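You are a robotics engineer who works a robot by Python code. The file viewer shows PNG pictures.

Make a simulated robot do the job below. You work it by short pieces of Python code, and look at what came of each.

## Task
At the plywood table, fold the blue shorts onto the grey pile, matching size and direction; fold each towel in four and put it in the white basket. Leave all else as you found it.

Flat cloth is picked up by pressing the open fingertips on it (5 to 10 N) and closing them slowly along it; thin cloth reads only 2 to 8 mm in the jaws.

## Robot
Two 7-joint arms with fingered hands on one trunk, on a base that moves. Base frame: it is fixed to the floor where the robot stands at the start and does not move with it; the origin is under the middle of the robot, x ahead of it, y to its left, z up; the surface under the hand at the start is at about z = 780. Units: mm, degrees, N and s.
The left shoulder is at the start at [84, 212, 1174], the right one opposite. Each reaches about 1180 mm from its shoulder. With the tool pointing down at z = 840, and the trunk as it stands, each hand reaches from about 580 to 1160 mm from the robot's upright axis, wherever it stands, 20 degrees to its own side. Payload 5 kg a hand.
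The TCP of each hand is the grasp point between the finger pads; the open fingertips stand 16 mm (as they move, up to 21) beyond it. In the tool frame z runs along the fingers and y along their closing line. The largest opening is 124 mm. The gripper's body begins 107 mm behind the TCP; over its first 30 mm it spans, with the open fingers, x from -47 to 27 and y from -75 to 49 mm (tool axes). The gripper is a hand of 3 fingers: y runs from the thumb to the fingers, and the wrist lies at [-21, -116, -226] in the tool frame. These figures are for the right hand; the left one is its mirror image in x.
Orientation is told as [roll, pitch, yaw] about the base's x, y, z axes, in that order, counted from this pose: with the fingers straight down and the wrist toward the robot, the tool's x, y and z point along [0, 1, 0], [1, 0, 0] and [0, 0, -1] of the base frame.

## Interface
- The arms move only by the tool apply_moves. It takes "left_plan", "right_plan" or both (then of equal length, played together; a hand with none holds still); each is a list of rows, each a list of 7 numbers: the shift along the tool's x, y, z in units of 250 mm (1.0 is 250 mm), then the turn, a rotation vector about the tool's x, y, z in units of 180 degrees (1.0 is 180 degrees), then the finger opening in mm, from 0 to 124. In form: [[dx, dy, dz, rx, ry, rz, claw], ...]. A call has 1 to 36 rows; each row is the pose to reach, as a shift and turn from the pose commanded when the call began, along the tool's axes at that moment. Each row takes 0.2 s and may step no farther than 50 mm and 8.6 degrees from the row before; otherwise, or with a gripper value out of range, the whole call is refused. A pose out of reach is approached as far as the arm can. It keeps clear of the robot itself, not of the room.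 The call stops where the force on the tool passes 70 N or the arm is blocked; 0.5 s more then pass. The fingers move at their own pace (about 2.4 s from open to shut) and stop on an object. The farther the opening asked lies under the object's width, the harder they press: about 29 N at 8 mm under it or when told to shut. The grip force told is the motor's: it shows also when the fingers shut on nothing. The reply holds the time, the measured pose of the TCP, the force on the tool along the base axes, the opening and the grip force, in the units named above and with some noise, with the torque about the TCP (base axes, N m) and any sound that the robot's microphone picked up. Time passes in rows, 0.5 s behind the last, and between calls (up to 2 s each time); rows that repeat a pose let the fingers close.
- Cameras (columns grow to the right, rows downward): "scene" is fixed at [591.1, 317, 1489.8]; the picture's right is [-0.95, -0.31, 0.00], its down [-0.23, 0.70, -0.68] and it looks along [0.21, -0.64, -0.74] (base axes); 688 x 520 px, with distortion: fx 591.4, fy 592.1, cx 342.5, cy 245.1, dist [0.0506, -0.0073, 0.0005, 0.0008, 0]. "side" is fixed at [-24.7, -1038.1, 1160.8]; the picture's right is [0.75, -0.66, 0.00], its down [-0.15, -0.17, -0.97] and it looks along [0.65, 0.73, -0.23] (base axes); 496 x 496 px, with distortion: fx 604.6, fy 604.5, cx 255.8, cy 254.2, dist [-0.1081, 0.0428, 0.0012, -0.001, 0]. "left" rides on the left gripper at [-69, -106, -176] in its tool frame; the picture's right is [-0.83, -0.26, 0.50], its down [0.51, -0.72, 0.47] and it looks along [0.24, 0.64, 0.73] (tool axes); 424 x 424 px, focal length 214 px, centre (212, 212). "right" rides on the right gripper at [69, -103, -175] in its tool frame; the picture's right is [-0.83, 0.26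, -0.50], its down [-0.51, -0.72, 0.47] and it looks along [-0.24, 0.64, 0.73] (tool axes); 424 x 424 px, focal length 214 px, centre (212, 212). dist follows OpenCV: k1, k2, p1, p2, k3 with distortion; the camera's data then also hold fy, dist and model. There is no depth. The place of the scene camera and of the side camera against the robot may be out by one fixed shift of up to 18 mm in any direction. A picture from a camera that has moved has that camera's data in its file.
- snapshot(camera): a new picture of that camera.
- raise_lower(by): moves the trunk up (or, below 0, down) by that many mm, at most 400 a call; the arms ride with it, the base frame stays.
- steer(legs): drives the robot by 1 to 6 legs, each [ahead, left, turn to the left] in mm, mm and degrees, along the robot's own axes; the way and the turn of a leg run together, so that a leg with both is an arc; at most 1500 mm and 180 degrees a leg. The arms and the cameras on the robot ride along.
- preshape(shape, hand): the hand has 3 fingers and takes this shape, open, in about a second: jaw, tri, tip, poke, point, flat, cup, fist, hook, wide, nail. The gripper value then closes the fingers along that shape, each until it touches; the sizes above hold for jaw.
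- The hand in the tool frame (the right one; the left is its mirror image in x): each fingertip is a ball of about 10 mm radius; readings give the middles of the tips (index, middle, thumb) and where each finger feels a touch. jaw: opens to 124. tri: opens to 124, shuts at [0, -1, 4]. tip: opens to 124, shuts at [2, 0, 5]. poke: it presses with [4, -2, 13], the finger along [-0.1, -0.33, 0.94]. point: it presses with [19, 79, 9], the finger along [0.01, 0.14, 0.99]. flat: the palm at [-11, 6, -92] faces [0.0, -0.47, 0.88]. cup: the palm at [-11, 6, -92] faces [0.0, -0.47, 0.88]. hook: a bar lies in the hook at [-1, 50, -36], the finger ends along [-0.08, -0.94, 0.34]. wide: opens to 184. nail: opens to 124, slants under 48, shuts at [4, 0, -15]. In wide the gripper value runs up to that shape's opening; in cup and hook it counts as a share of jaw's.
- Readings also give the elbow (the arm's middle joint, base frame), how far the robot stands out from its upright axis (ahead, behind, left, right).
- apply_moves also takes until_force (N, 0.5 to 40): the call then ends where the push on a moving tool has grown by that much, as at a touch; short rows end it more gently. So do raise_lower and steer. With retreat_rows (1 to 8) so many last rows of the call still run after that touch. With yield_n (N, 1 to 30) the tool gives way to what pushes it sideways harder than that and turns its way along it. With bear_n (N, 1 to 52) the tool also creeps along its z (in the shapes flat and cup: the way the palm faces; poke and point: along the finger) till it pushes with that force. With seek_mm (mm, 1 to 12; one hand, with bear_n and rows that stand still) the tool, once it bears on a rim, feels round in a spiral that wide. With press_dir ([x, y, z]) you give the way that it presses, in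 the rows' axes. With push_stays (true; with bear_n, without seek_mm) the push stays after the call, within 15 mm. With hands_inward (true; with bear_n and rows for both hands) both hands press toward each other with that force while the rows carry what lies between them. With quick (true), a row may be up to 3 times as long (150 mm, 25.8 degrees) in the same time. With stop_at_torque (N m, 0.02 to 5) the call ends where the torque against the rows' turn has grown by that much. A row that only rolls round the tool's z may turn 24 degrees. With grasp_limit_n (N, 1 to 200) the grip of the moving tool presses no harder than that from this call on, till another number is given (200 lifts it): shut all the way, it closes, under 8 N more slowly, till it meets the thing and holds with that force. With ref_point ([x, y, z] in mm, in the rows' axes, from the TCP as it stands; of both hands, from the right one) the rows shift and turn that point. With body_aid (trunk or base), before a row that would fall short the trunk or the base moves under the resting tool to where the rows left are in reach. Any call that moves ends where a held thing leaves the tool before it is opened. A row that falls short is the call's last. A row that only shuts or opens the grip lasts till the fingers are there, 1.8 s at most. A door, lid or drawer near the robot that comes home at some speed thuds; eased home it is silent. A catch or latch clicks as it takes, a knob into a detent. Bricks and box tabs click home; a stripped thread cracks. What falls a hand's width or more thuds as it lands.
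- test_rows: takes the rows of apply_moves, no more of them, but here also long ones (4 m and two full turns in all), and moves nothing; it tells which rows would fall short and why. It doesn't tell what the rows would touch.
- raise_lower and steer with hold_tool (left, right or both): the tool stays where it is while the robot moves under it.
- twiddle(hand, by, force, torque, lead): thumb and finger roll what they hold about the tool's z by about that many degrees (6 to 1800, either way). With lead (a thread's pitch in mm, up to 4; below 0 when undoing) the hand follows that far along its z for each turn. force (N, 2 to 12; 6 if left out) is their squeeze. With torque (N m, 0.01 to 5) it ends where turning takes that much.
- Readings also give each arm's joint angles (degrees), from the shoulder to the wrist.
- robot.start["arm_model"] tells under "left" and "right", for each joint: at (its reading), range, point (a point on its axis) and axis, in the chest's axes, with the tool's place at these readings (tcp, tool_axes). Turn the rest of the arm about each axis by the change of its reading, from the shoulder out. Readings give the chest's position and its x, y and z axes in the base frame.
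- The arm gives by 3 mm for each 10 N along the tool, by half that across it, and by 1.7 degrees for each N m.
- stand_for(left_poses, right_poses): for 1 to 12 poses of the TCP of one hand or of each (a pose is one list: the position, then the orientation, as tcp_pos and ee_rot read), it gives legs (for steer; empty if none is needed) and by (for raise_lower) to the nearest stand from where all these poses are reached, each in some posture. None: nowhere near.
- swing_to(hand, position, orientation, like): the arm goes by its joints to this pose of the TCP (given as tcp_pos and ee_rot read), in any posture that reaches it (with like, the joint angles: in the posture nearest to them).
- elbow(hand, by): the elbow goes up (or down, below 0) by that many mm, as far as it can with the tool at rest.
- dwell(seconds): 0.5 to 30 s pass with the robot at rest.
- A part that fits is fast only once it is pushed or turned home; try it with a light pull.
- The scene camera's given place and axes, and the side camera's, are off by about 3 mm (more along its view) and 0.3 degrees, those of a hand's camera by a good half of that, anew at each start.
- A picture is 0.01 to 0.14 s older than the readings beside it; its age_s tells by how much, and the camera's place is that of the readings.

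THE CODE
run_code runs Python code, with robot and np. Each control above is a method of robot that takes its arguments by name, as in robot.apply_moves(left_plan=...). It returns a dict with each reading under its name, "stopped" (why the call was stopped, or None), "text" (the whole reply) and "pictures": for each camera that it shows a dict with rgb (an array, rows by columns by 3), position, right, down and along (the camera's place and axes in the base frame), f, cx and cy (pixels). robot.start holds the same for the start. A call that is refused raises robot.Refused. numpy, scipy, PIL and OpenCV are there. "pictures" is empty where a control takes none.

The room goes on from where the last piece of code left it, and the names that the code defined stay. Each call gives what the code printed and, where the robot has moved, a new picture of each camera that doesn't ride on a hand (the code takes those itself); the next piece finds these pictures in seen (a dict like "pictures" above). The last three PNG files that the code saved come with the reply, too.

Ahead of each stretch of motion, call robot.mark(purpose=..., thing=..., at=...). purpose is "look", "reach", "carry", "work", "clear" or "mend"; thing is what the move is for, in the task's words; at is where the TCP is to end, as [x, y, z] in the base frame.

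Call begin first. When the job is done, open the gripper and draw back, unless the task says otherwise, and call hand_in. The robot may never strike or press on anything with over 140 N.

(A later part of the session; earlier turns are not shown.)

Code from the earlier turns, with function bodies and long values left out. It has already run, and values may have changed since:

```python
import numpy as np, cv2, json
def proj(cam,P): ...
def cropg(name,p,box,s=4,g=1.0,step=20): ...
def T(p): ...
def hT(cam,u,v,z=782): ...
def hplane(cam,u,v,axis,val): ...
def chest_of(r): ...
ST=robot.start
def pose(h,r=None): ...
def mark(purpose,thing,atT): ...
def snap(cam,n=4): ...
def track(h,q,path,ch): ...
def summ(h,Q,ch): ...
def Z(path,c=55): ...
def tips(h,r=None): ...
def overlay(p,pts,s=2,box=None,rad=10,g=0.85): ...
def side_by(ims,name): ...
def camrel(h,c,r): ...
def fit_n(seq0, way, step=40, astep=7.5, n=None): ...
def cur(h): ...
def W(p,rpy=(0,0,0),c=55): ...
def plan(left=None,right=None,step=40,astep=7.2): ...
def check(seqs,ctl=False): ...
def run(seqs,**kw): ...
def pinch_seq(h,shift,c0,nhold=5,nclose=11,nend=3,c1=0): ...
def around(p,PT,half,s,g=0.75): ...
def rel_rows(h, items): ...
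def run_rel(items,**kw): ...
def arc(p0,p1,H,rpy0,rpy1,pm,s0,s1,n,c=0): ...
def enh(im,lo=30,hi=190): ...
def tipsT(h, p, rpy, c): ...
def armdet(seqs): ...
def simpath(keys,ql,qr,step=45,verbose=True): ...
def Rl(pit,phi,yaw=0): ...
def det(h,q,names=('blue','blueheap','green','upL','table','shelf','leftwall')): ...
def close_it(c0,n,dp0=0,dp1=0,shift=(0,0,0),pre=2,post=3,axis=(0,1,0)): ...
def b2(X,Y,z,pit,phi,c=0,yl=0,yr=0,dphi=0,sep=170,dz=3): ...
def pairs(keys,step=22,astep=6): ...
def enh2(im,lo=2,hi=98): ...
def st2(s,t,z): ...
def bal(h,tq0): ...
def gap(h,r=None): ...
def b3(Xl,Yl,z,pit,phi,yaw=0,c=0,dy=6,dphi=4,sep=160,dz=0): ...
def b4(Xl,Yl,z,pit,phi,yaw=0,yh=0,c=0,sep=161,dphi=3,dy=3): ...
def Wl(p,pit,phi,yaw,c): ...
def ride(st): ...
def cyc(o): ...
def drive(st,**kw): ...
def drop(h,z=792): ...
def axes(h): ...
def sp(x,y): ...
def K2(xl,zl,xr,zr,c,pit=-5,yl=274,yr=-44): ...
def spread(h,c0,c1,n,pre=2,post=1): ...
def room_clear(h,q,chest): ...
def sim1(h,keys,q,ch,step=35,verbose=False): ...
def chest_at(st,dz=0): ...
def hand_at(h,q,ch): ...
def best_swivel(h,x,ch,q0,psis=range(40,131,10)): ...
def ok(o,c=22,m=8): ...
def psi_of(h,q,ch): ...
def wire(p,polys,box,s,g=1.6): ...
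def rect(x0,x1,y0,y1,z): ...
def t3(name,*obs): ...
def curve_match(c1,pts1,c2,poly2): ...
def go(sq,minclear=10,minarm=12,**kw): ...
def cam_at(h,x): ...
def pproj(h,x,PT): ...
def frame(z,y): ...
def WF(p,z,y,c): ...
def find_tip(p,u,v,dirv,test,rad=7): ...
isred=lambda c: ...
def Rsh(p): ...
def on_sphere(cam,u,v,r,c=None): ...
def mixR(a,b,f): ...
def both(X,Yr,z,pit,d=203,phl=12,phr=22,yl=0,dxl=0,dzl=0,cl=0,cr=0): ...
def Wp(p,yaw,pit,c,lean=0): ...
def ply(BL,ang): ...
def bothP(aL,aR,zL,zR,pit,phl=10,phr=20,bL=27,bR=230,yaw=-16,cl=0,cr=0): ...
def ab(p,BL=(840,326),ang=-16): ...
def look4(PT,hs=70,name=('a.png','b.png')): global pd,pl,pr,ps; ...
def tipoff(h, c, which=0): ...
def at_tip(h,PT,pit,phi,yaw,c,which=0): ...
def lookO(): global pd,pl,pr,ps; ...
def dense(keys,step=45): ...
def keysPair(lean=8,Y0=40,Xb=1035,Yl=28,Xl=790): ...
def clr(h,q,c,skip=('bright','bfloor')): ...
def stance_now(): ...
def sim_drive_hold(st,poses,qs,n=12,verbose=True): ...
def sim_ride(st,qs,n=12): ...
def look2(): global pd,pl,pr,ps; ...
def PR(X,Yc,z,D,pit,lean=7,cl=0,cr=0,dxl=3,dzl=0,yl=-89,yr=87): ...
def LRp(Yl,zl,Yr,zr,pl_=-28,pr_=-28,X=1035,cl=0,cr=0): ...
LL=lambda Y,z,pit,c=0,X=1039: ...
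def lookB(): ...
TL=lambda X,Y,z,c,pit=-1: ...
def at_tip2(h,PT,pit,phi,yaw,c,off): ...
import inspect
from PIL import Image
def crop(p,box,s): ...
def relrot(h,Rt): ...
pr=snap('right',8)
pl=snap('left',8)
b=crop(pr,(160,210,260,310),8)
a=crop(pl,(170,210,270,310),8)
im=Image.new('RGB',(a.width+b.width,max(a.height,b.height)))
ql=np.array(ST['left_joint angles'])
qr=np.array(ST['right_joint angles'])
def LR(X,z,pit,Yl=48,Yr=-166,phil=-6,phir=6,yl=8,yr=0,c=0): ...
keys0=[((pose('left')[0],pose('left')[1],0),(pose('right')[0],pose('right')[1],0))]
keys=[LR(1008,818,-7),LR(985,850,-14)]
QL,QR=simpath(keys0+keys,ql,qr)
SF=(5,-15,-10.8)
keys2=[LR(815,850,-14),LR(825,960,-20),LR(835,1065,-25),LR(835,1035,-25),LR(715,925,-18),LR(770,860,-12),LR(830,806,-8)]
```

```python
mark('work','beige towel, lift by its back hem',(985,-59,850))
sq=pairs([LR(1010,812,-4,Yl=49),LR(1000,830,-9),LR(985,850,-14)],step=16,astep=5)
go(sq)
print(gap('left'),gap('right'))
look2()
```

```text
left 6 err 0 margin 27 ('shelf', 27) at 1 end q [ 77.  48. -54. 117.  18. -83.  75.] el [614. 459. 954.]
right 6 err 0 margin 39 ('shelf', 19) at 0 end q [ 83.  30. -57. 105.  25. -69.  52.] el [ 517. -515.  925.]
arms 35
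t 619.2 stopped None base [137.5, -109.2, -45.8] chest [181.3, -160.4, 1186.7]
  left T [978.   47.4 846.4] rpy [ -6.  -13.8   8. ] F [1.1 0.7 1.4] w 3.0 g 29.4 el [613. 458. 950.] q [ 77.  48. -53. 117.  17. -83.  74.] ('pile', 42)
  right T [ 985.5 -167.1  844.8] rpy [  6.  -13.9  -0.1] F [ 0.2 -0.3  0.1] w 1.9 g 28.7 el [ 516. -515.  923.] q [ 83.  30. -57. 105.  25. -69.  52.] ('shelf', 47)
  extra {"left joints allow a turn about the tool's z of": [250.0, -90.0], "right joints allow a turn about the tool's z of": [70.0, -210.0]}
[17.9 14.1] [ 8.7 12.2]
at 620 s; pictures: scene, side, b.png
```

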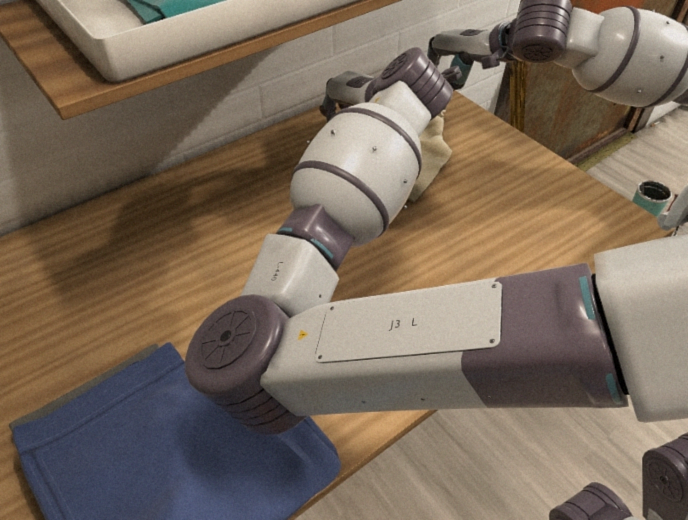

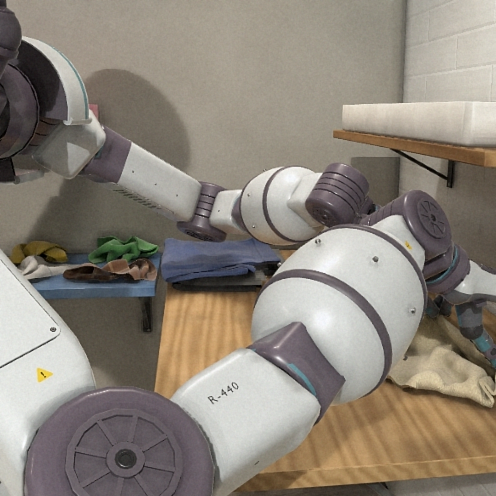

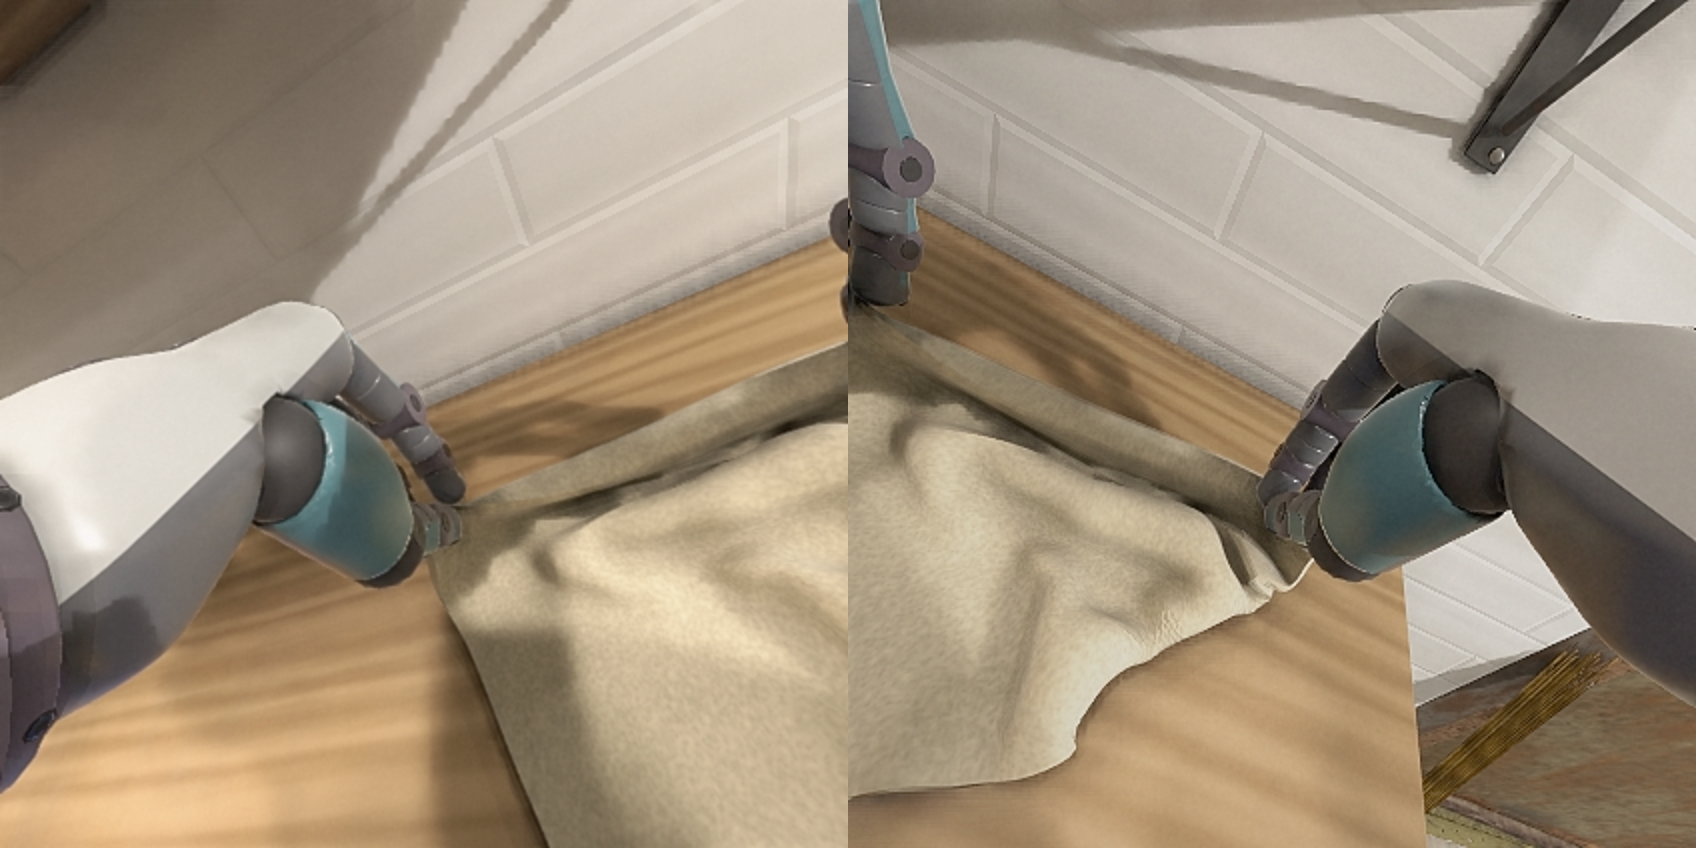

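```python
pr=snap('right',8); pl=snap('left',8); pd=snap('side',8); ps=snap('scene',8)
b=crop(pr,(160,210,260,310),8); a=crop(pd,(376,290,496,420),6)
im=Image.new('RGB',(a.width+b.width,max(a.height,b.height))); im.paste(a,(0,0)); im.paste(b,(a.width,0)); im.save('c.png')
print(ST['right_fingertips'],[T(t).round() for t in tips('right')])
for z in (786,800,820,840):
    print(z,hT(pl,423,171,z).round(),hT(pr,204,237,z).round(),hT(pr,230,283,z).round(),hT(pr,120,200,z).round())
```

```text
[[5.5, 5.6, 3.7], [-16.4, 9.1, 2.1], [-2.4, -3.1, -0.7]] [array([ 992., -161.,  843.]), array([ 995., -183.,  843.]), array([ 982., -170.,  844.])]
786 [1045. -186.  786.] [1060. -163.  786.] [1007. -211.  786.] [1052.  -43.  786.]
800 [1031. -176.  800.] [1045. -160.  800.] [ 996. -205.  800.] [1038.  -47.  800.]
820 [1012. -160.  820.] [1024. -155.  820.] [ 979. -195.  820.] [1017.  -54.  820.]
840 [ 993. -145.  840.] [1002. -150.  840.] [ 963. -185.  840.] [996. -61. 840.]
at 620 s; pictures: c.png
```

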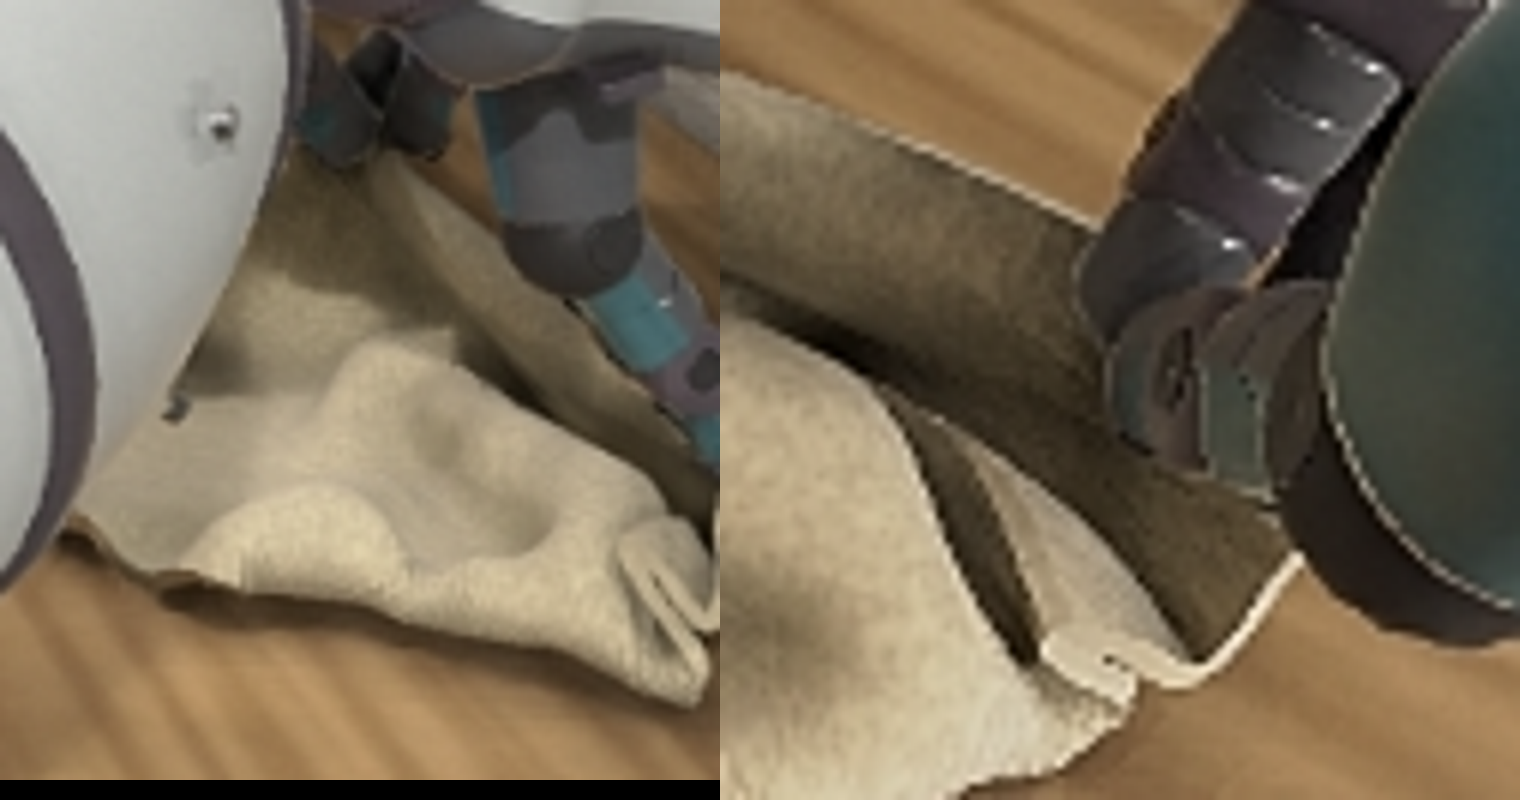

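```python
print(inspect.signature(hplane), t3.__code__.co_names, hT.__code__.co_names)
cropg('c.png',pd,(396,295,496,425),8,0.7,10)
cropg('d.png',pr,(110,190,250,320),7,0.7,10)
cropg('e.png',ps,(400,70,490,190),8,0.7,10)
```

```text
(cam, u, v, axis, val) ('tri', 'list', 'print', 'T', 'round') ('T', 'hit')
at 620 s; pictures: c.png, d.png, e.png
```

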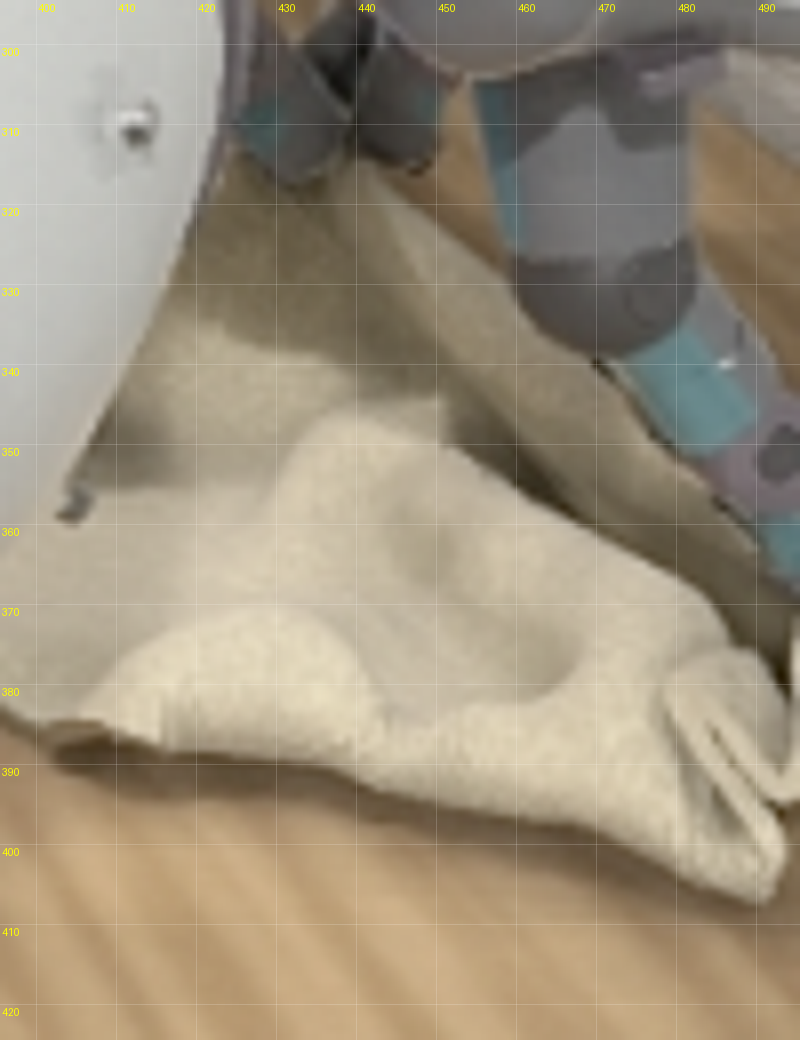

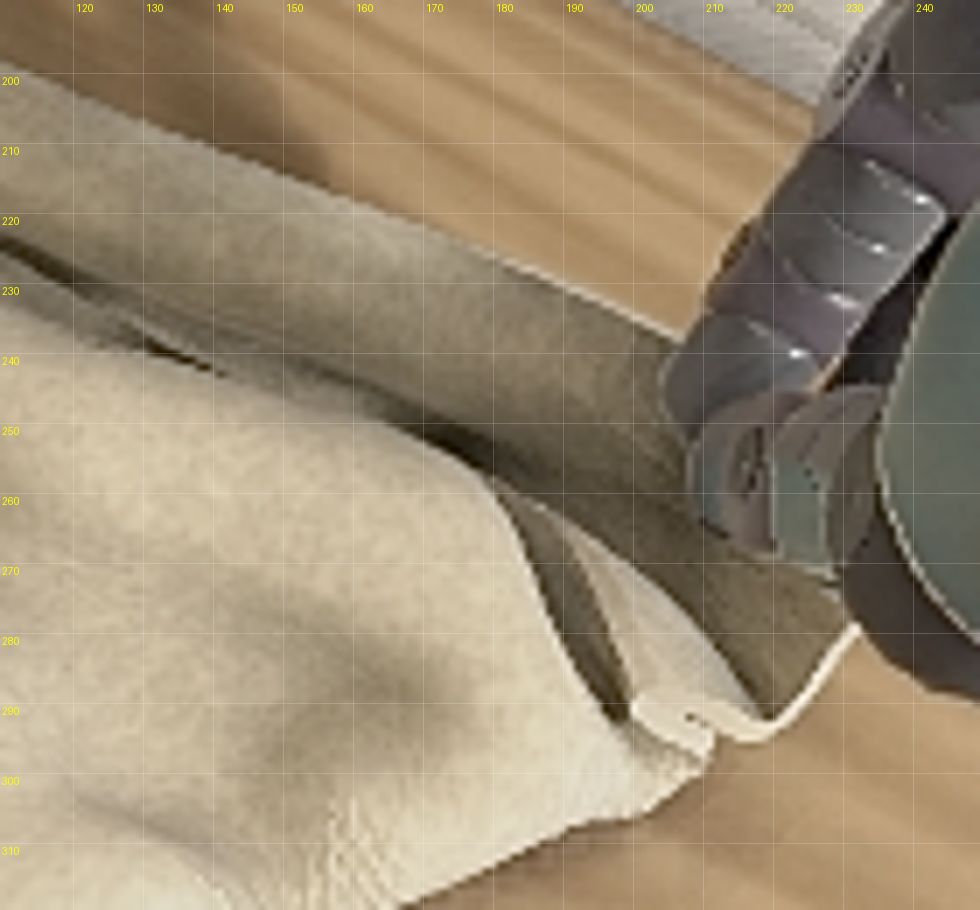

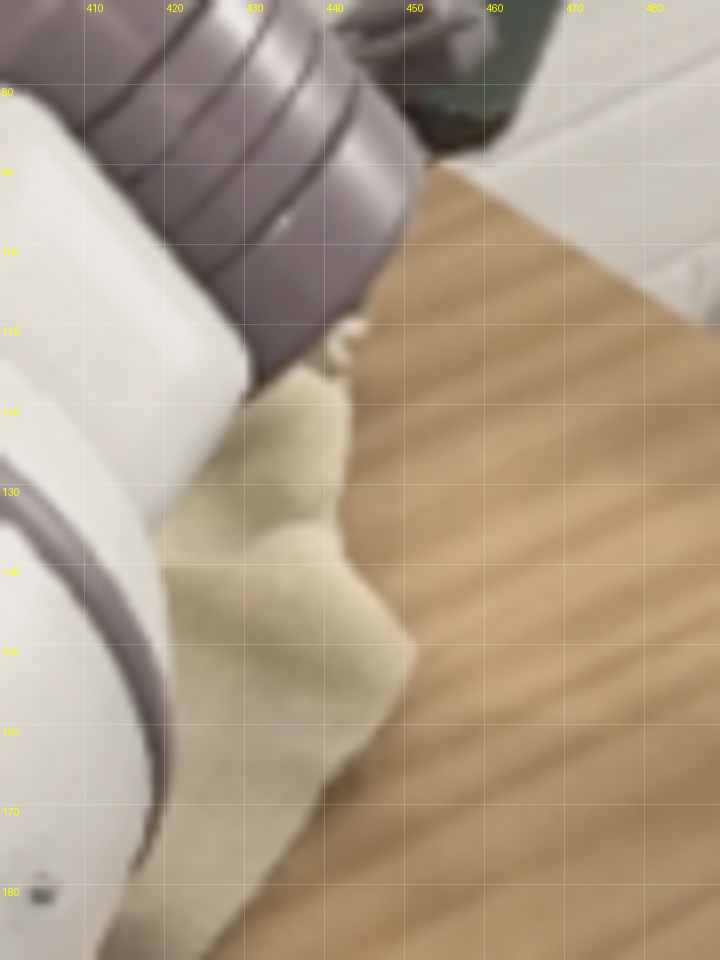

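```python
t3('valley',(pd,493.5,393.5),(pr,218,294))
t3('Stop',(pd,480,380),(pr,200.5,290.5))
t3('edge',(pd,495.5,375),(pr,231,280))
for v in (385,375,365,355): print(v,hplane(pd,495.5,v,1,-192).round())
for X in (995,1000,1005,1010,1015,1020,1025):
    print(X,[hplane(pr,u,v,0,X).round() for u,v in [(206,238),(160,219),(110,198),(231,280)]], hplane(pl,423,171,0,X-8).round())
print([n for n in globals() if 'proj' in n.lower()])
```

```text
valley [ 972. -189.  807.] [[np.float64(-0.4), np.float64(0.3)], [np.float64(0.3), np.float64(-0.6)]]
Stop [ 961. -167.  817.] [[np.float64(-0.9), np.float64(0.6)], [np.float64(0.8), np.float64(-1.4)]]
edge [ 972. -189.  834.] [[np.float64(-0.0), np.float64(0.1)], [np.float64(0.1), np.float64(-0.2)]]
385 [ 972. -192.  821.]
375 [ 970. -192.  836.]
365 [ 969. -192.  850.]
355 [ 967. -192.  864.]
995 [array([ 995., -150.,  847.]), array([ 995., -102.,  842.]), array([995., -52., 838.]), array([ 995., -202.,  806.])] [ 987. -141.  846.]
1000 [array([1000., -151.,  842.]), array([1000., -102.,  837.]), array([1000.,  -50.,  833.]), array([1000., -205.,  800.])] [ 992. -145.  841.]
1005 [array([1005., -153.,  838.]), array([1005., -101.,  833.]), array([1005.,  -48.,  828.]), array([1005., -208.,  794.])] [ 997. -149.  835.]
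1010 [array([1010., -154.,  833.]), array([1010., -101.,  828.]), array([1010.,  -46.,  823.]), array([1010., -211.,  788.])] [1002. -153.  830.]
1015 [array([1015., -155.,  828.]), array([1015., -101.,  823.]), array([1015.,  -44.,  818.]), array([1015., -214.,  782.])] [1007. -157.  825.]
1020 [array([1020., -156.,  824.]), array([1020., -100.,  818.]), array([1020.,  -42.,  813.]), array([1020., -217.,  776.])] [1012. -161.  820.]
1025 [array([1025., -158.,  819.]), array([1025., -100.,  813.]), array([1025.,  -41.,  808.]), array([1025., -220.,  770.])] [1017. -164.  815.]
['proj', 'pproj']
at 620 s; pictures: none, as the robot has not moved
```

```python
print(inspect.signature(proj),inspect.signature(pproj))
for h in ('left','right'):
    for t in tips(h):
        print(h,T(t).round(),np.round(proj(pd,t),1),np.round(proj(pr,t),1),np.round(proj(pl,t),1))
cropg('c.png',pd,(420,200,496,410),6,0.7,10)
cropg('d.png',pl,(340,90,424,240),7,0.7,10)
```

```text
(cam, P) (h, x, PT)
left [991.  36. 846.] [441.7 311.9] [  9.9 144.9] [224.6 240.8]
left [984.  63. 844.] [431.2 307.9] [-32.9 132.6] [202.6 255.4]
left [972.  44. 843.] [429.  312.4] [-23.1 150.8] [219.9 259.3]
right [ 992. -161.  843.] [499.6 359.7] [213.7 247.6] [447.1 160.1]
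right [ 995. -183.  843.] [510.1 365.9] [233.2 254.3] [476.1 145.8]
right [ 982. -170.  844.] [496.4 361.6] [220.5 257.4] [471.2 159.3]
at 620 s; pictures: c.png, d.png
```

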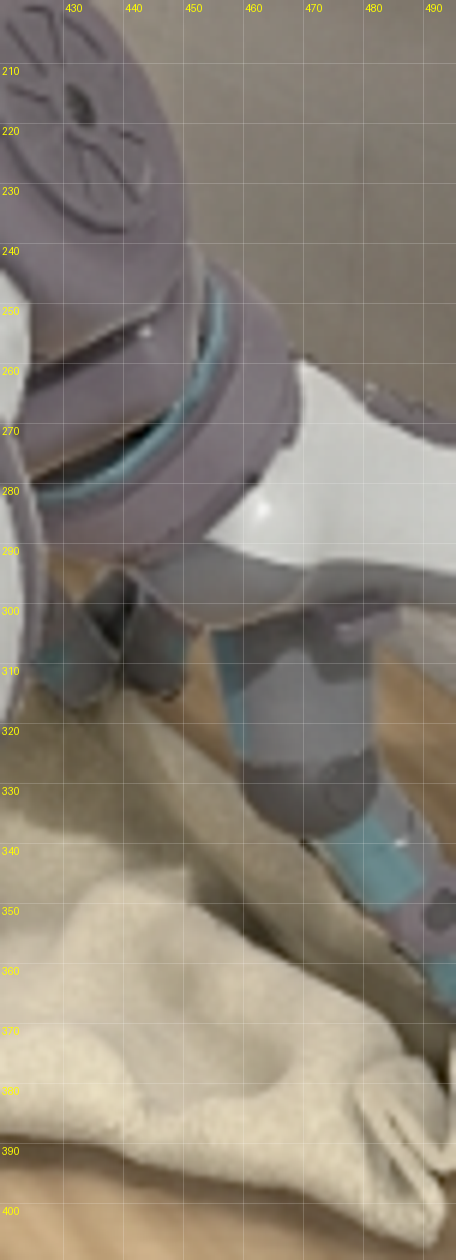

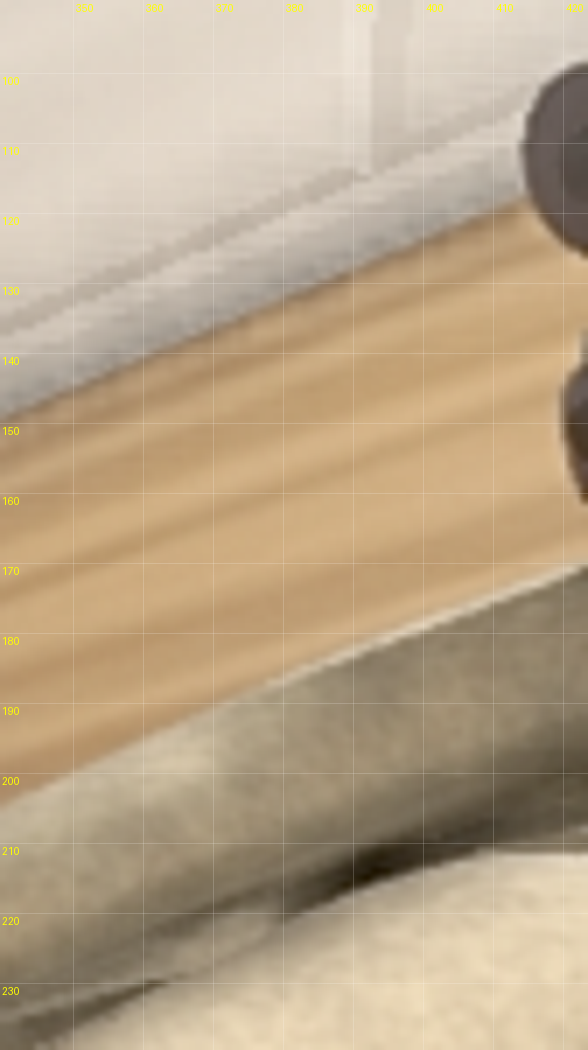

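```python
mark('work','beige towel, lift by its back hem',(975,-59,878))
sq=pairs([LR(975,878,-17,Yl=46)],step=11,astep=5)
go(sq)
print(gap('left'),gap('right'),ST['right_fingertips'])
look2()
pd=snap('side',8)
cropg('c.png',pd,(396,275,496,425),7,0.7,10)
```

```text
left 4 err 0 margin 23 ('pile', 43) at 0 end q [ 77.  48. -53. 121.  15. -85.  75.] el [615. 462. 956.]
right 4 err 0 margin 35 ('shelf', 47) at 0 end q [ 83.  31. -56. 109.  23. -70.  53.] el [ 513. -524.  928.]
arms 31
t 621.3 stopped None base [137.4, -109.2, -45.8] chest [180.6, -160.0, 1186.4]
  left T [966.7  46.1 878.3] rpy [ -5.9 -17.2   8. ] F [1.3 1.1 1.5] w 3.0 g 28.9 el [615. 462. 958.] q [ 78.  49. -53. 121.  16. -85.  75.] ('pile', 50)
  right T [ 974.6 -165.7  878.7] rpy [  6.  -16.8   0.4] F [ 0.3 -0.5 -0.2] w 1.9 g 29.7 el [ 512. -523.  927.] q [ 83.  31. -56. 109.  24. -70.  53.] ('shelf', 49)
  extra {"left joints allow a turn about the tool's z of": [250.0, -40.0], "right joints allow a turn about the tool's z of": [70.0, -220.0]}
[18.3 14.5] [ 8.7 12.2] [[5.5, 5.6, 3.7], [-16.4, 9.1, 2.1], [-2.4, -3.1, -0.7]]
at 624 s; pictures: scene, side, b.png, c.png
```

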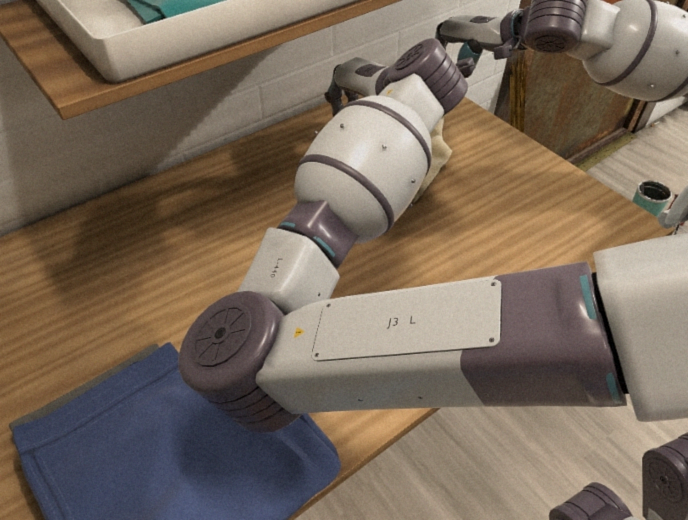

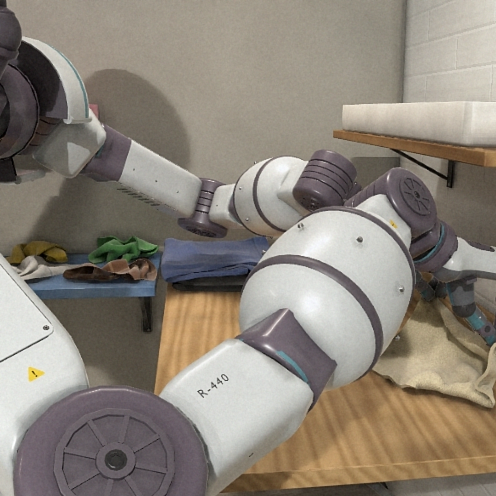

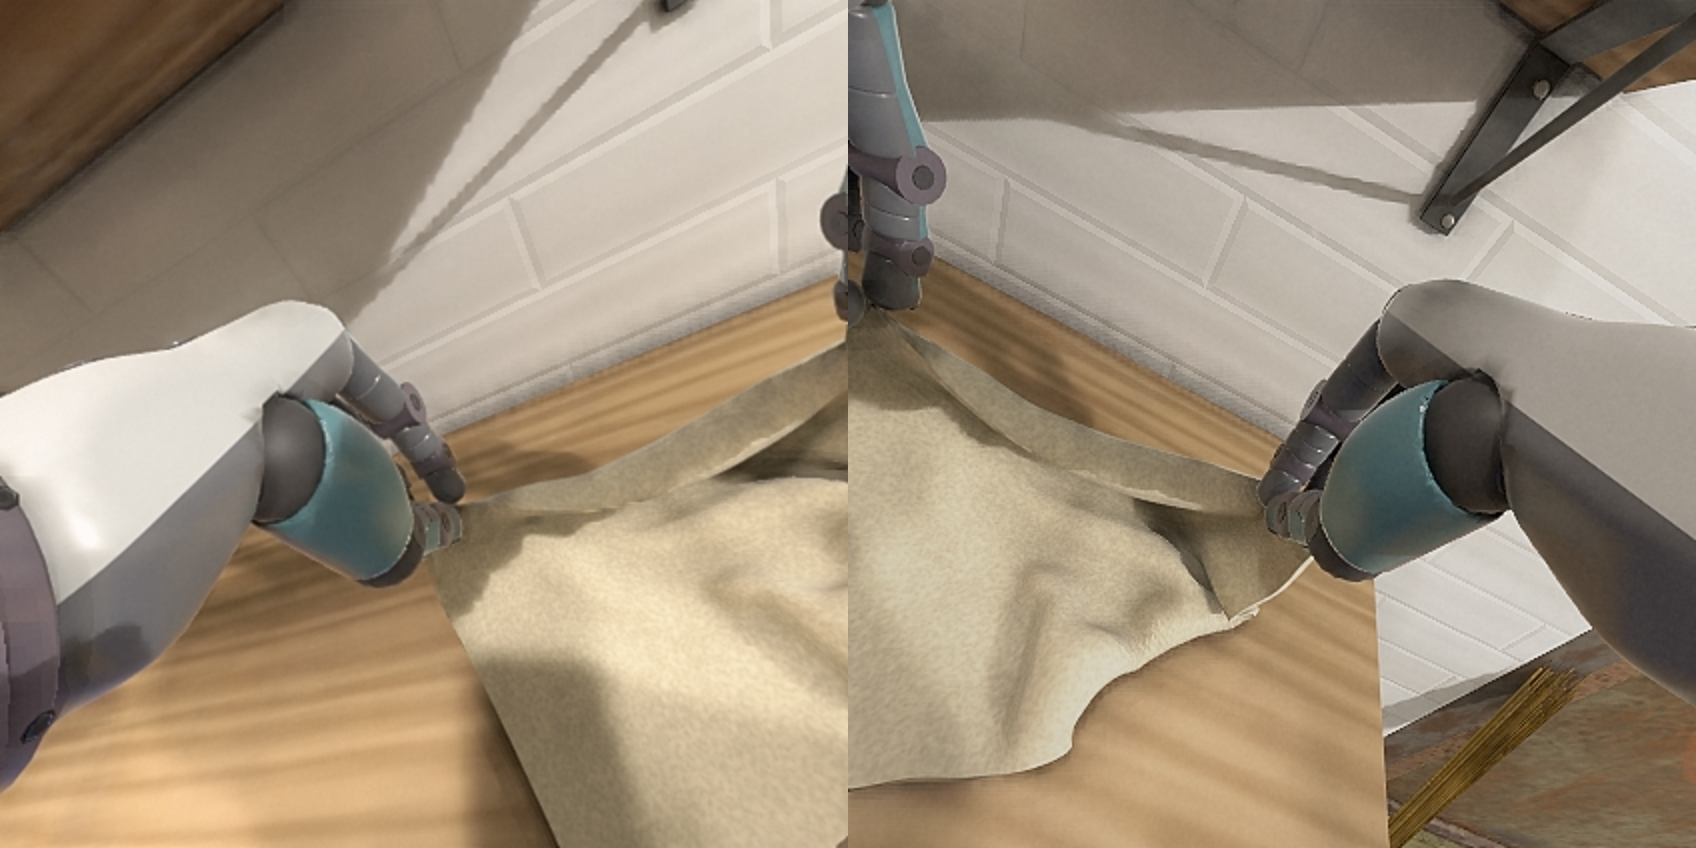

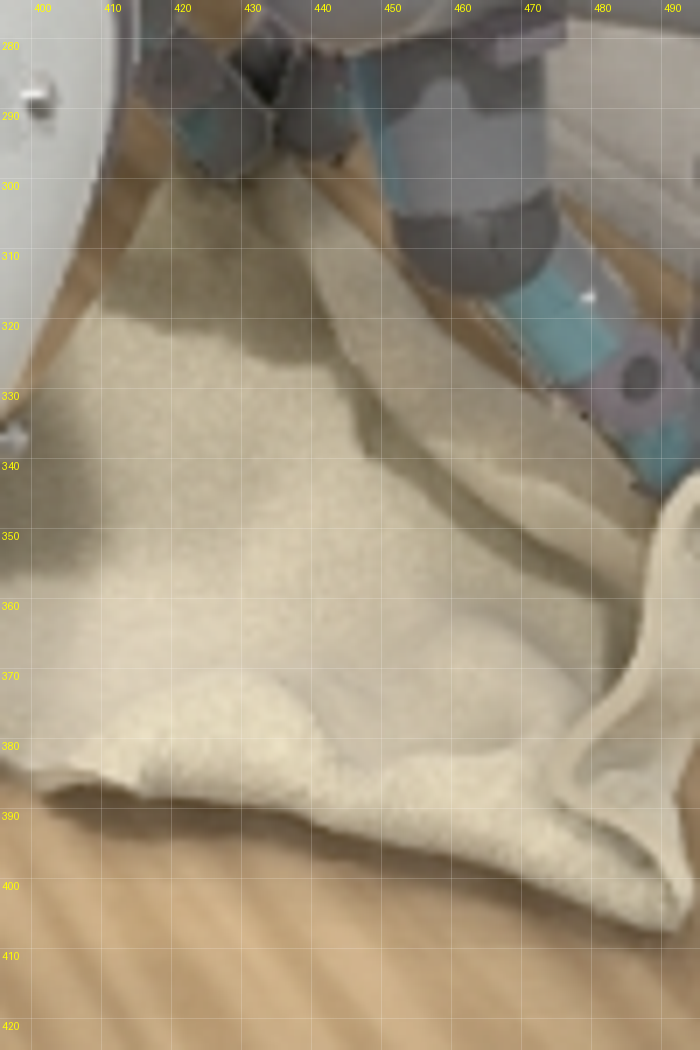

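```python
print(sim_ride(SF,{'left':np.array(ST['left_joint angles']),'right':np.array(ST['right_joint angles'])})[1]['left'][0])
mark('work','beige towel, bring it in front of the shelf',(805,-63,878))
drive(SF)
print(gap('left'),gap('right'),ST['right_fingertips'],stance_now())
look2()
```

```text
ride {'left': ('pile', 50, np.float64(0.0)), 'right': ('shelf', 49, np.float64(0.0))} [array([796.,  42., 878.]), array([ 805., -170.,  879.])]
[ 676.3 -422.8  878. ]
t 626.3 stopped None base [-6.8, -20.7, -45.9] chest [40.2, -66.0, 1185.9]
  left T [797.1  43.8 877.9] rpy [ -6.  -17.1   8.1] F [1.3 0.9 1.4] w 3.0 g 29.8 el [444. 460. 958.] q [ 78.  49. -53. 121.  15. -85.  75.] ('blueheap', 61)
  right T [ 805.4 -168.1  877.6] rpy [  5.9 -16.7   0.5] F [ 0.6 -0.5 -0.2] w 1.9 g 29.1 el [ 344. -526.  927.] q [ 83.  31. -56. 109.  24. -70.  53.] ('shelf', 137)
stance T [  6.3 -20.9   0. ] -10.899999999999999
[18.3 14.5] [ 8.7 12.2] [[5.5, 5.6, 3.7], [-16.4, 9.1, 2.1], [-2.4, -3.1, -0.7]] [  6.3 -20.9 -10.9]
at 628 s; pictures: scene, side, b.png
```

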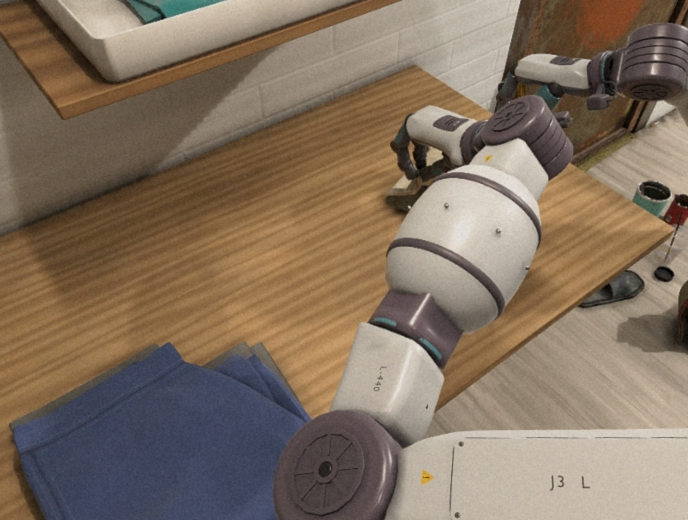

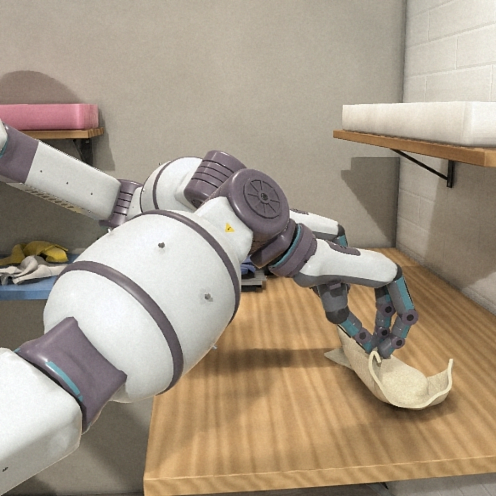

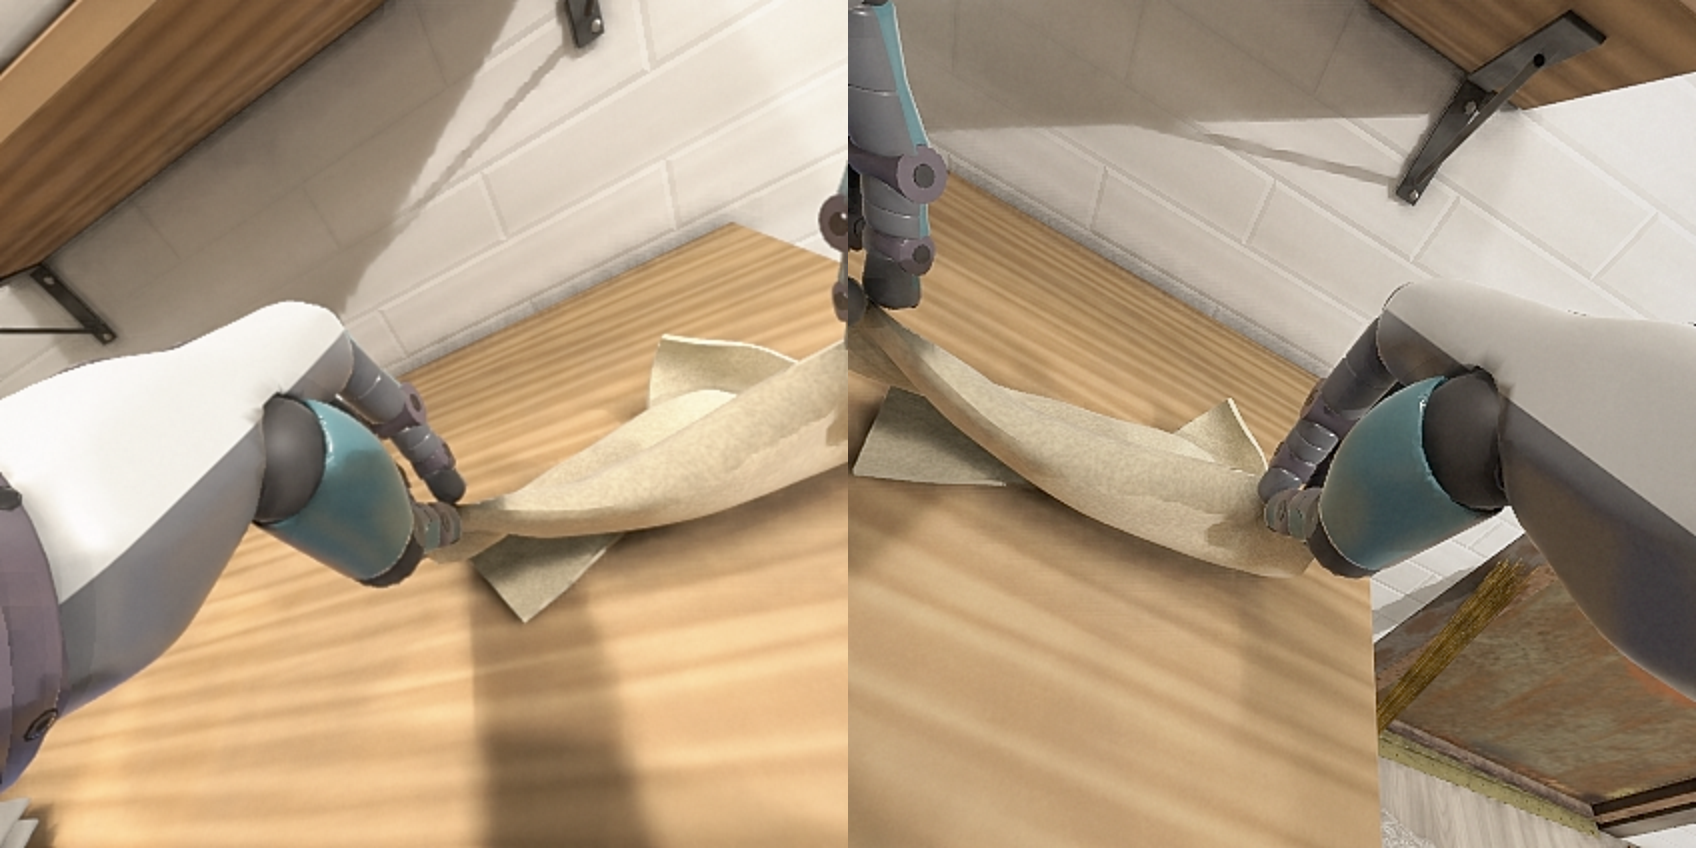

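```python
ch=chest_of(ST)
mark('work','beige towel, let it hang flat',(830,-60,1055))
sq=pairs([LR(820,960,-20,Yl=46,Yr=-168),LR(832,1055,-24,Yl=47,Yr=-169)],step=22,astep=5)
go(sq)
print(gap('left'),gap('right'),ST['right_fingertips'])
look2()
pd=snap('side',8); ps=snap('scene',8)
cropg('c.png',pd,(300,150,496,425),4,0.8,20)
```

```text
left 9 err 0 margin 22 ('shelf', 33) at 8 end q [ 91.  47. -48. 122.  22. -93.  68.] el [ 493.  443. 1021.]
right 9 err 0 margin 34 ('shelf', 24) at 8 end q [ 94.  29. -51. 110.  29. -77.  51.] el [ 397. -521.  999.]
arms 32
t 630.2 stopped None base [-7.0, -20.5, -45.9] chest [39.1, -65.4, 1186.2]
  left T [ 822.9   46.8 1056.1] rpy [ -5.9 -24.2   8.2] F [1.4 0.4 1.1] w 3.0 g 28.4 el [ 493.  440. 1019.] q [ 91.  47. -47. 122.  22. -94.  68.] ('shelf', 34)
  right T [ 831.2 -169.3 1056.1] rpy [  6. -24.  -0.] F [-0.2 -0.4 -0.3] w 1.9 g 28.7 el [ 396. -520.  999.] q [ 94.  29. -51. 110.  29. -77.  50.] ('shelf', 25)
  extra {"left joints allow a turn about the tool's z of": [250.0, -30.0], "right joints allow a turn about the tool's z of": [60.0, -220.0]}
[18.3 14.5] [ 8.7 13.1] [[5.5, 5.6, 3.7], [-14.7, 10.0, 2.9], [-2.4, -3.1, -0.7]]
at 634 s; pictures: scene, side, b.png, c.png
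```

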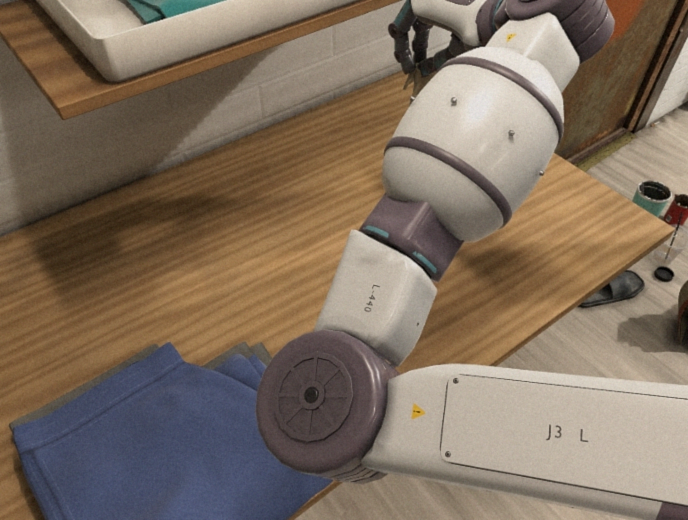

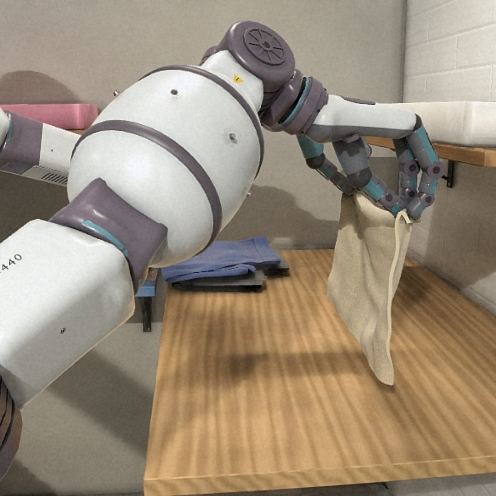

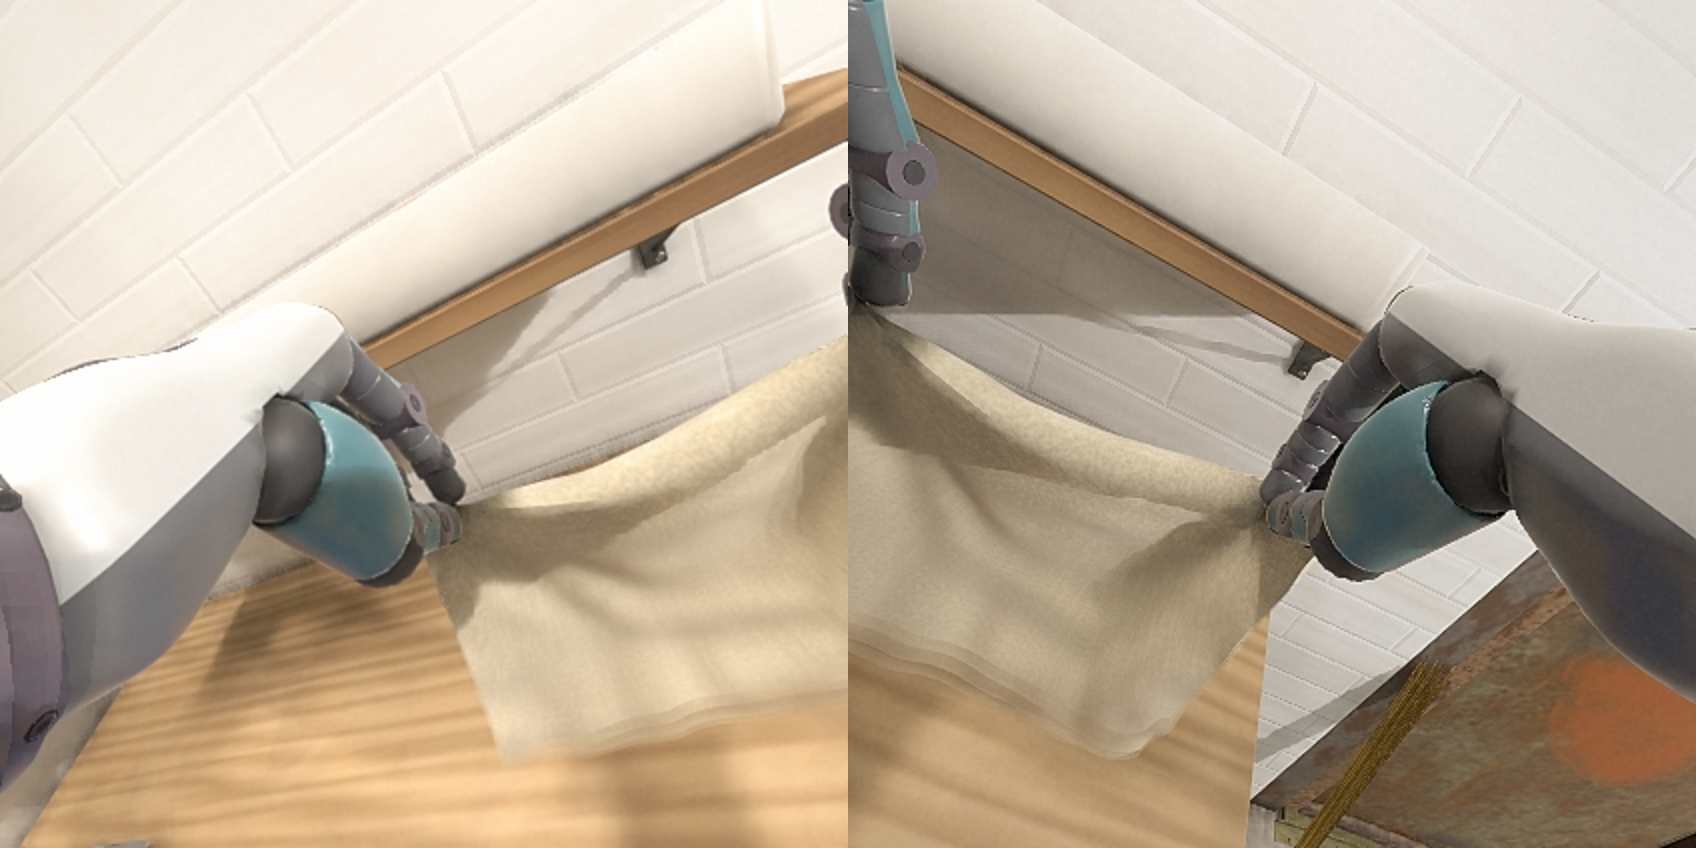

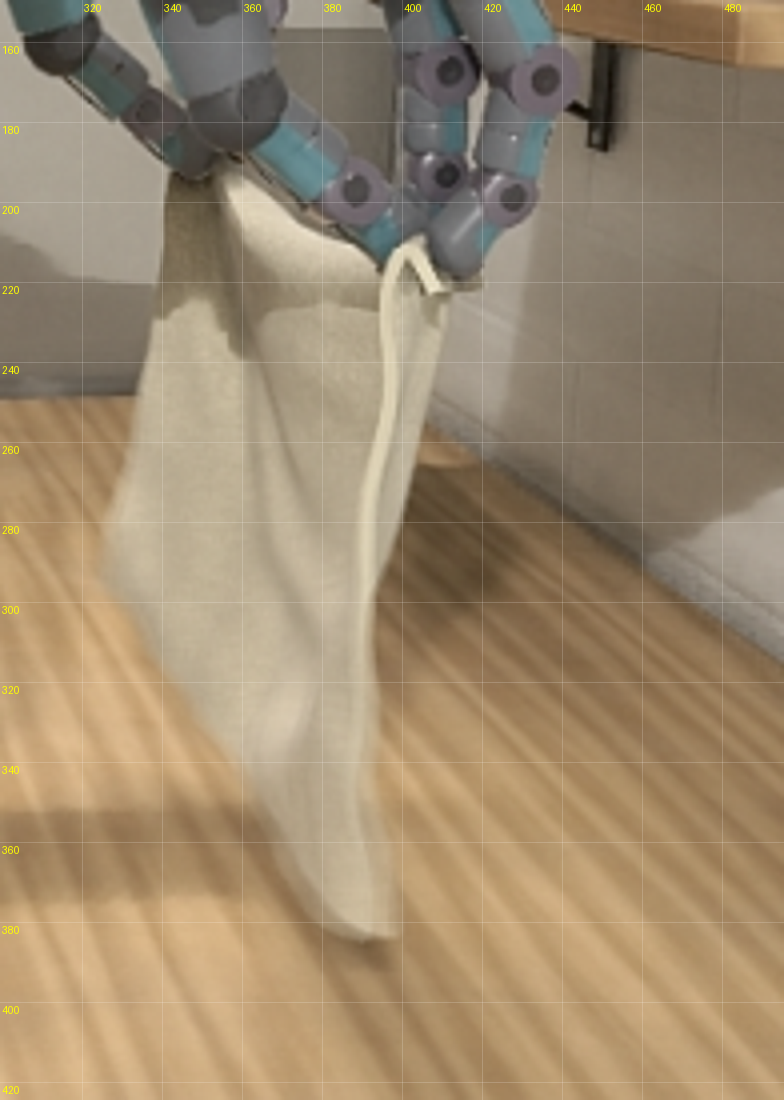

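```python
pl=snap('left',1); pr=snap('right',1); pd=snap('side',1)
cropg('c.png',pd,(310,180,440,400),5,0.8,20)
cropg('d.png',pl,(200,150,424,410),4,1.2,20)
cropg('e.png',pr,(0,140,250,410),4,1.0,20)
```

```text
at 636 s; pictures: c.png, d.png, e.png
```

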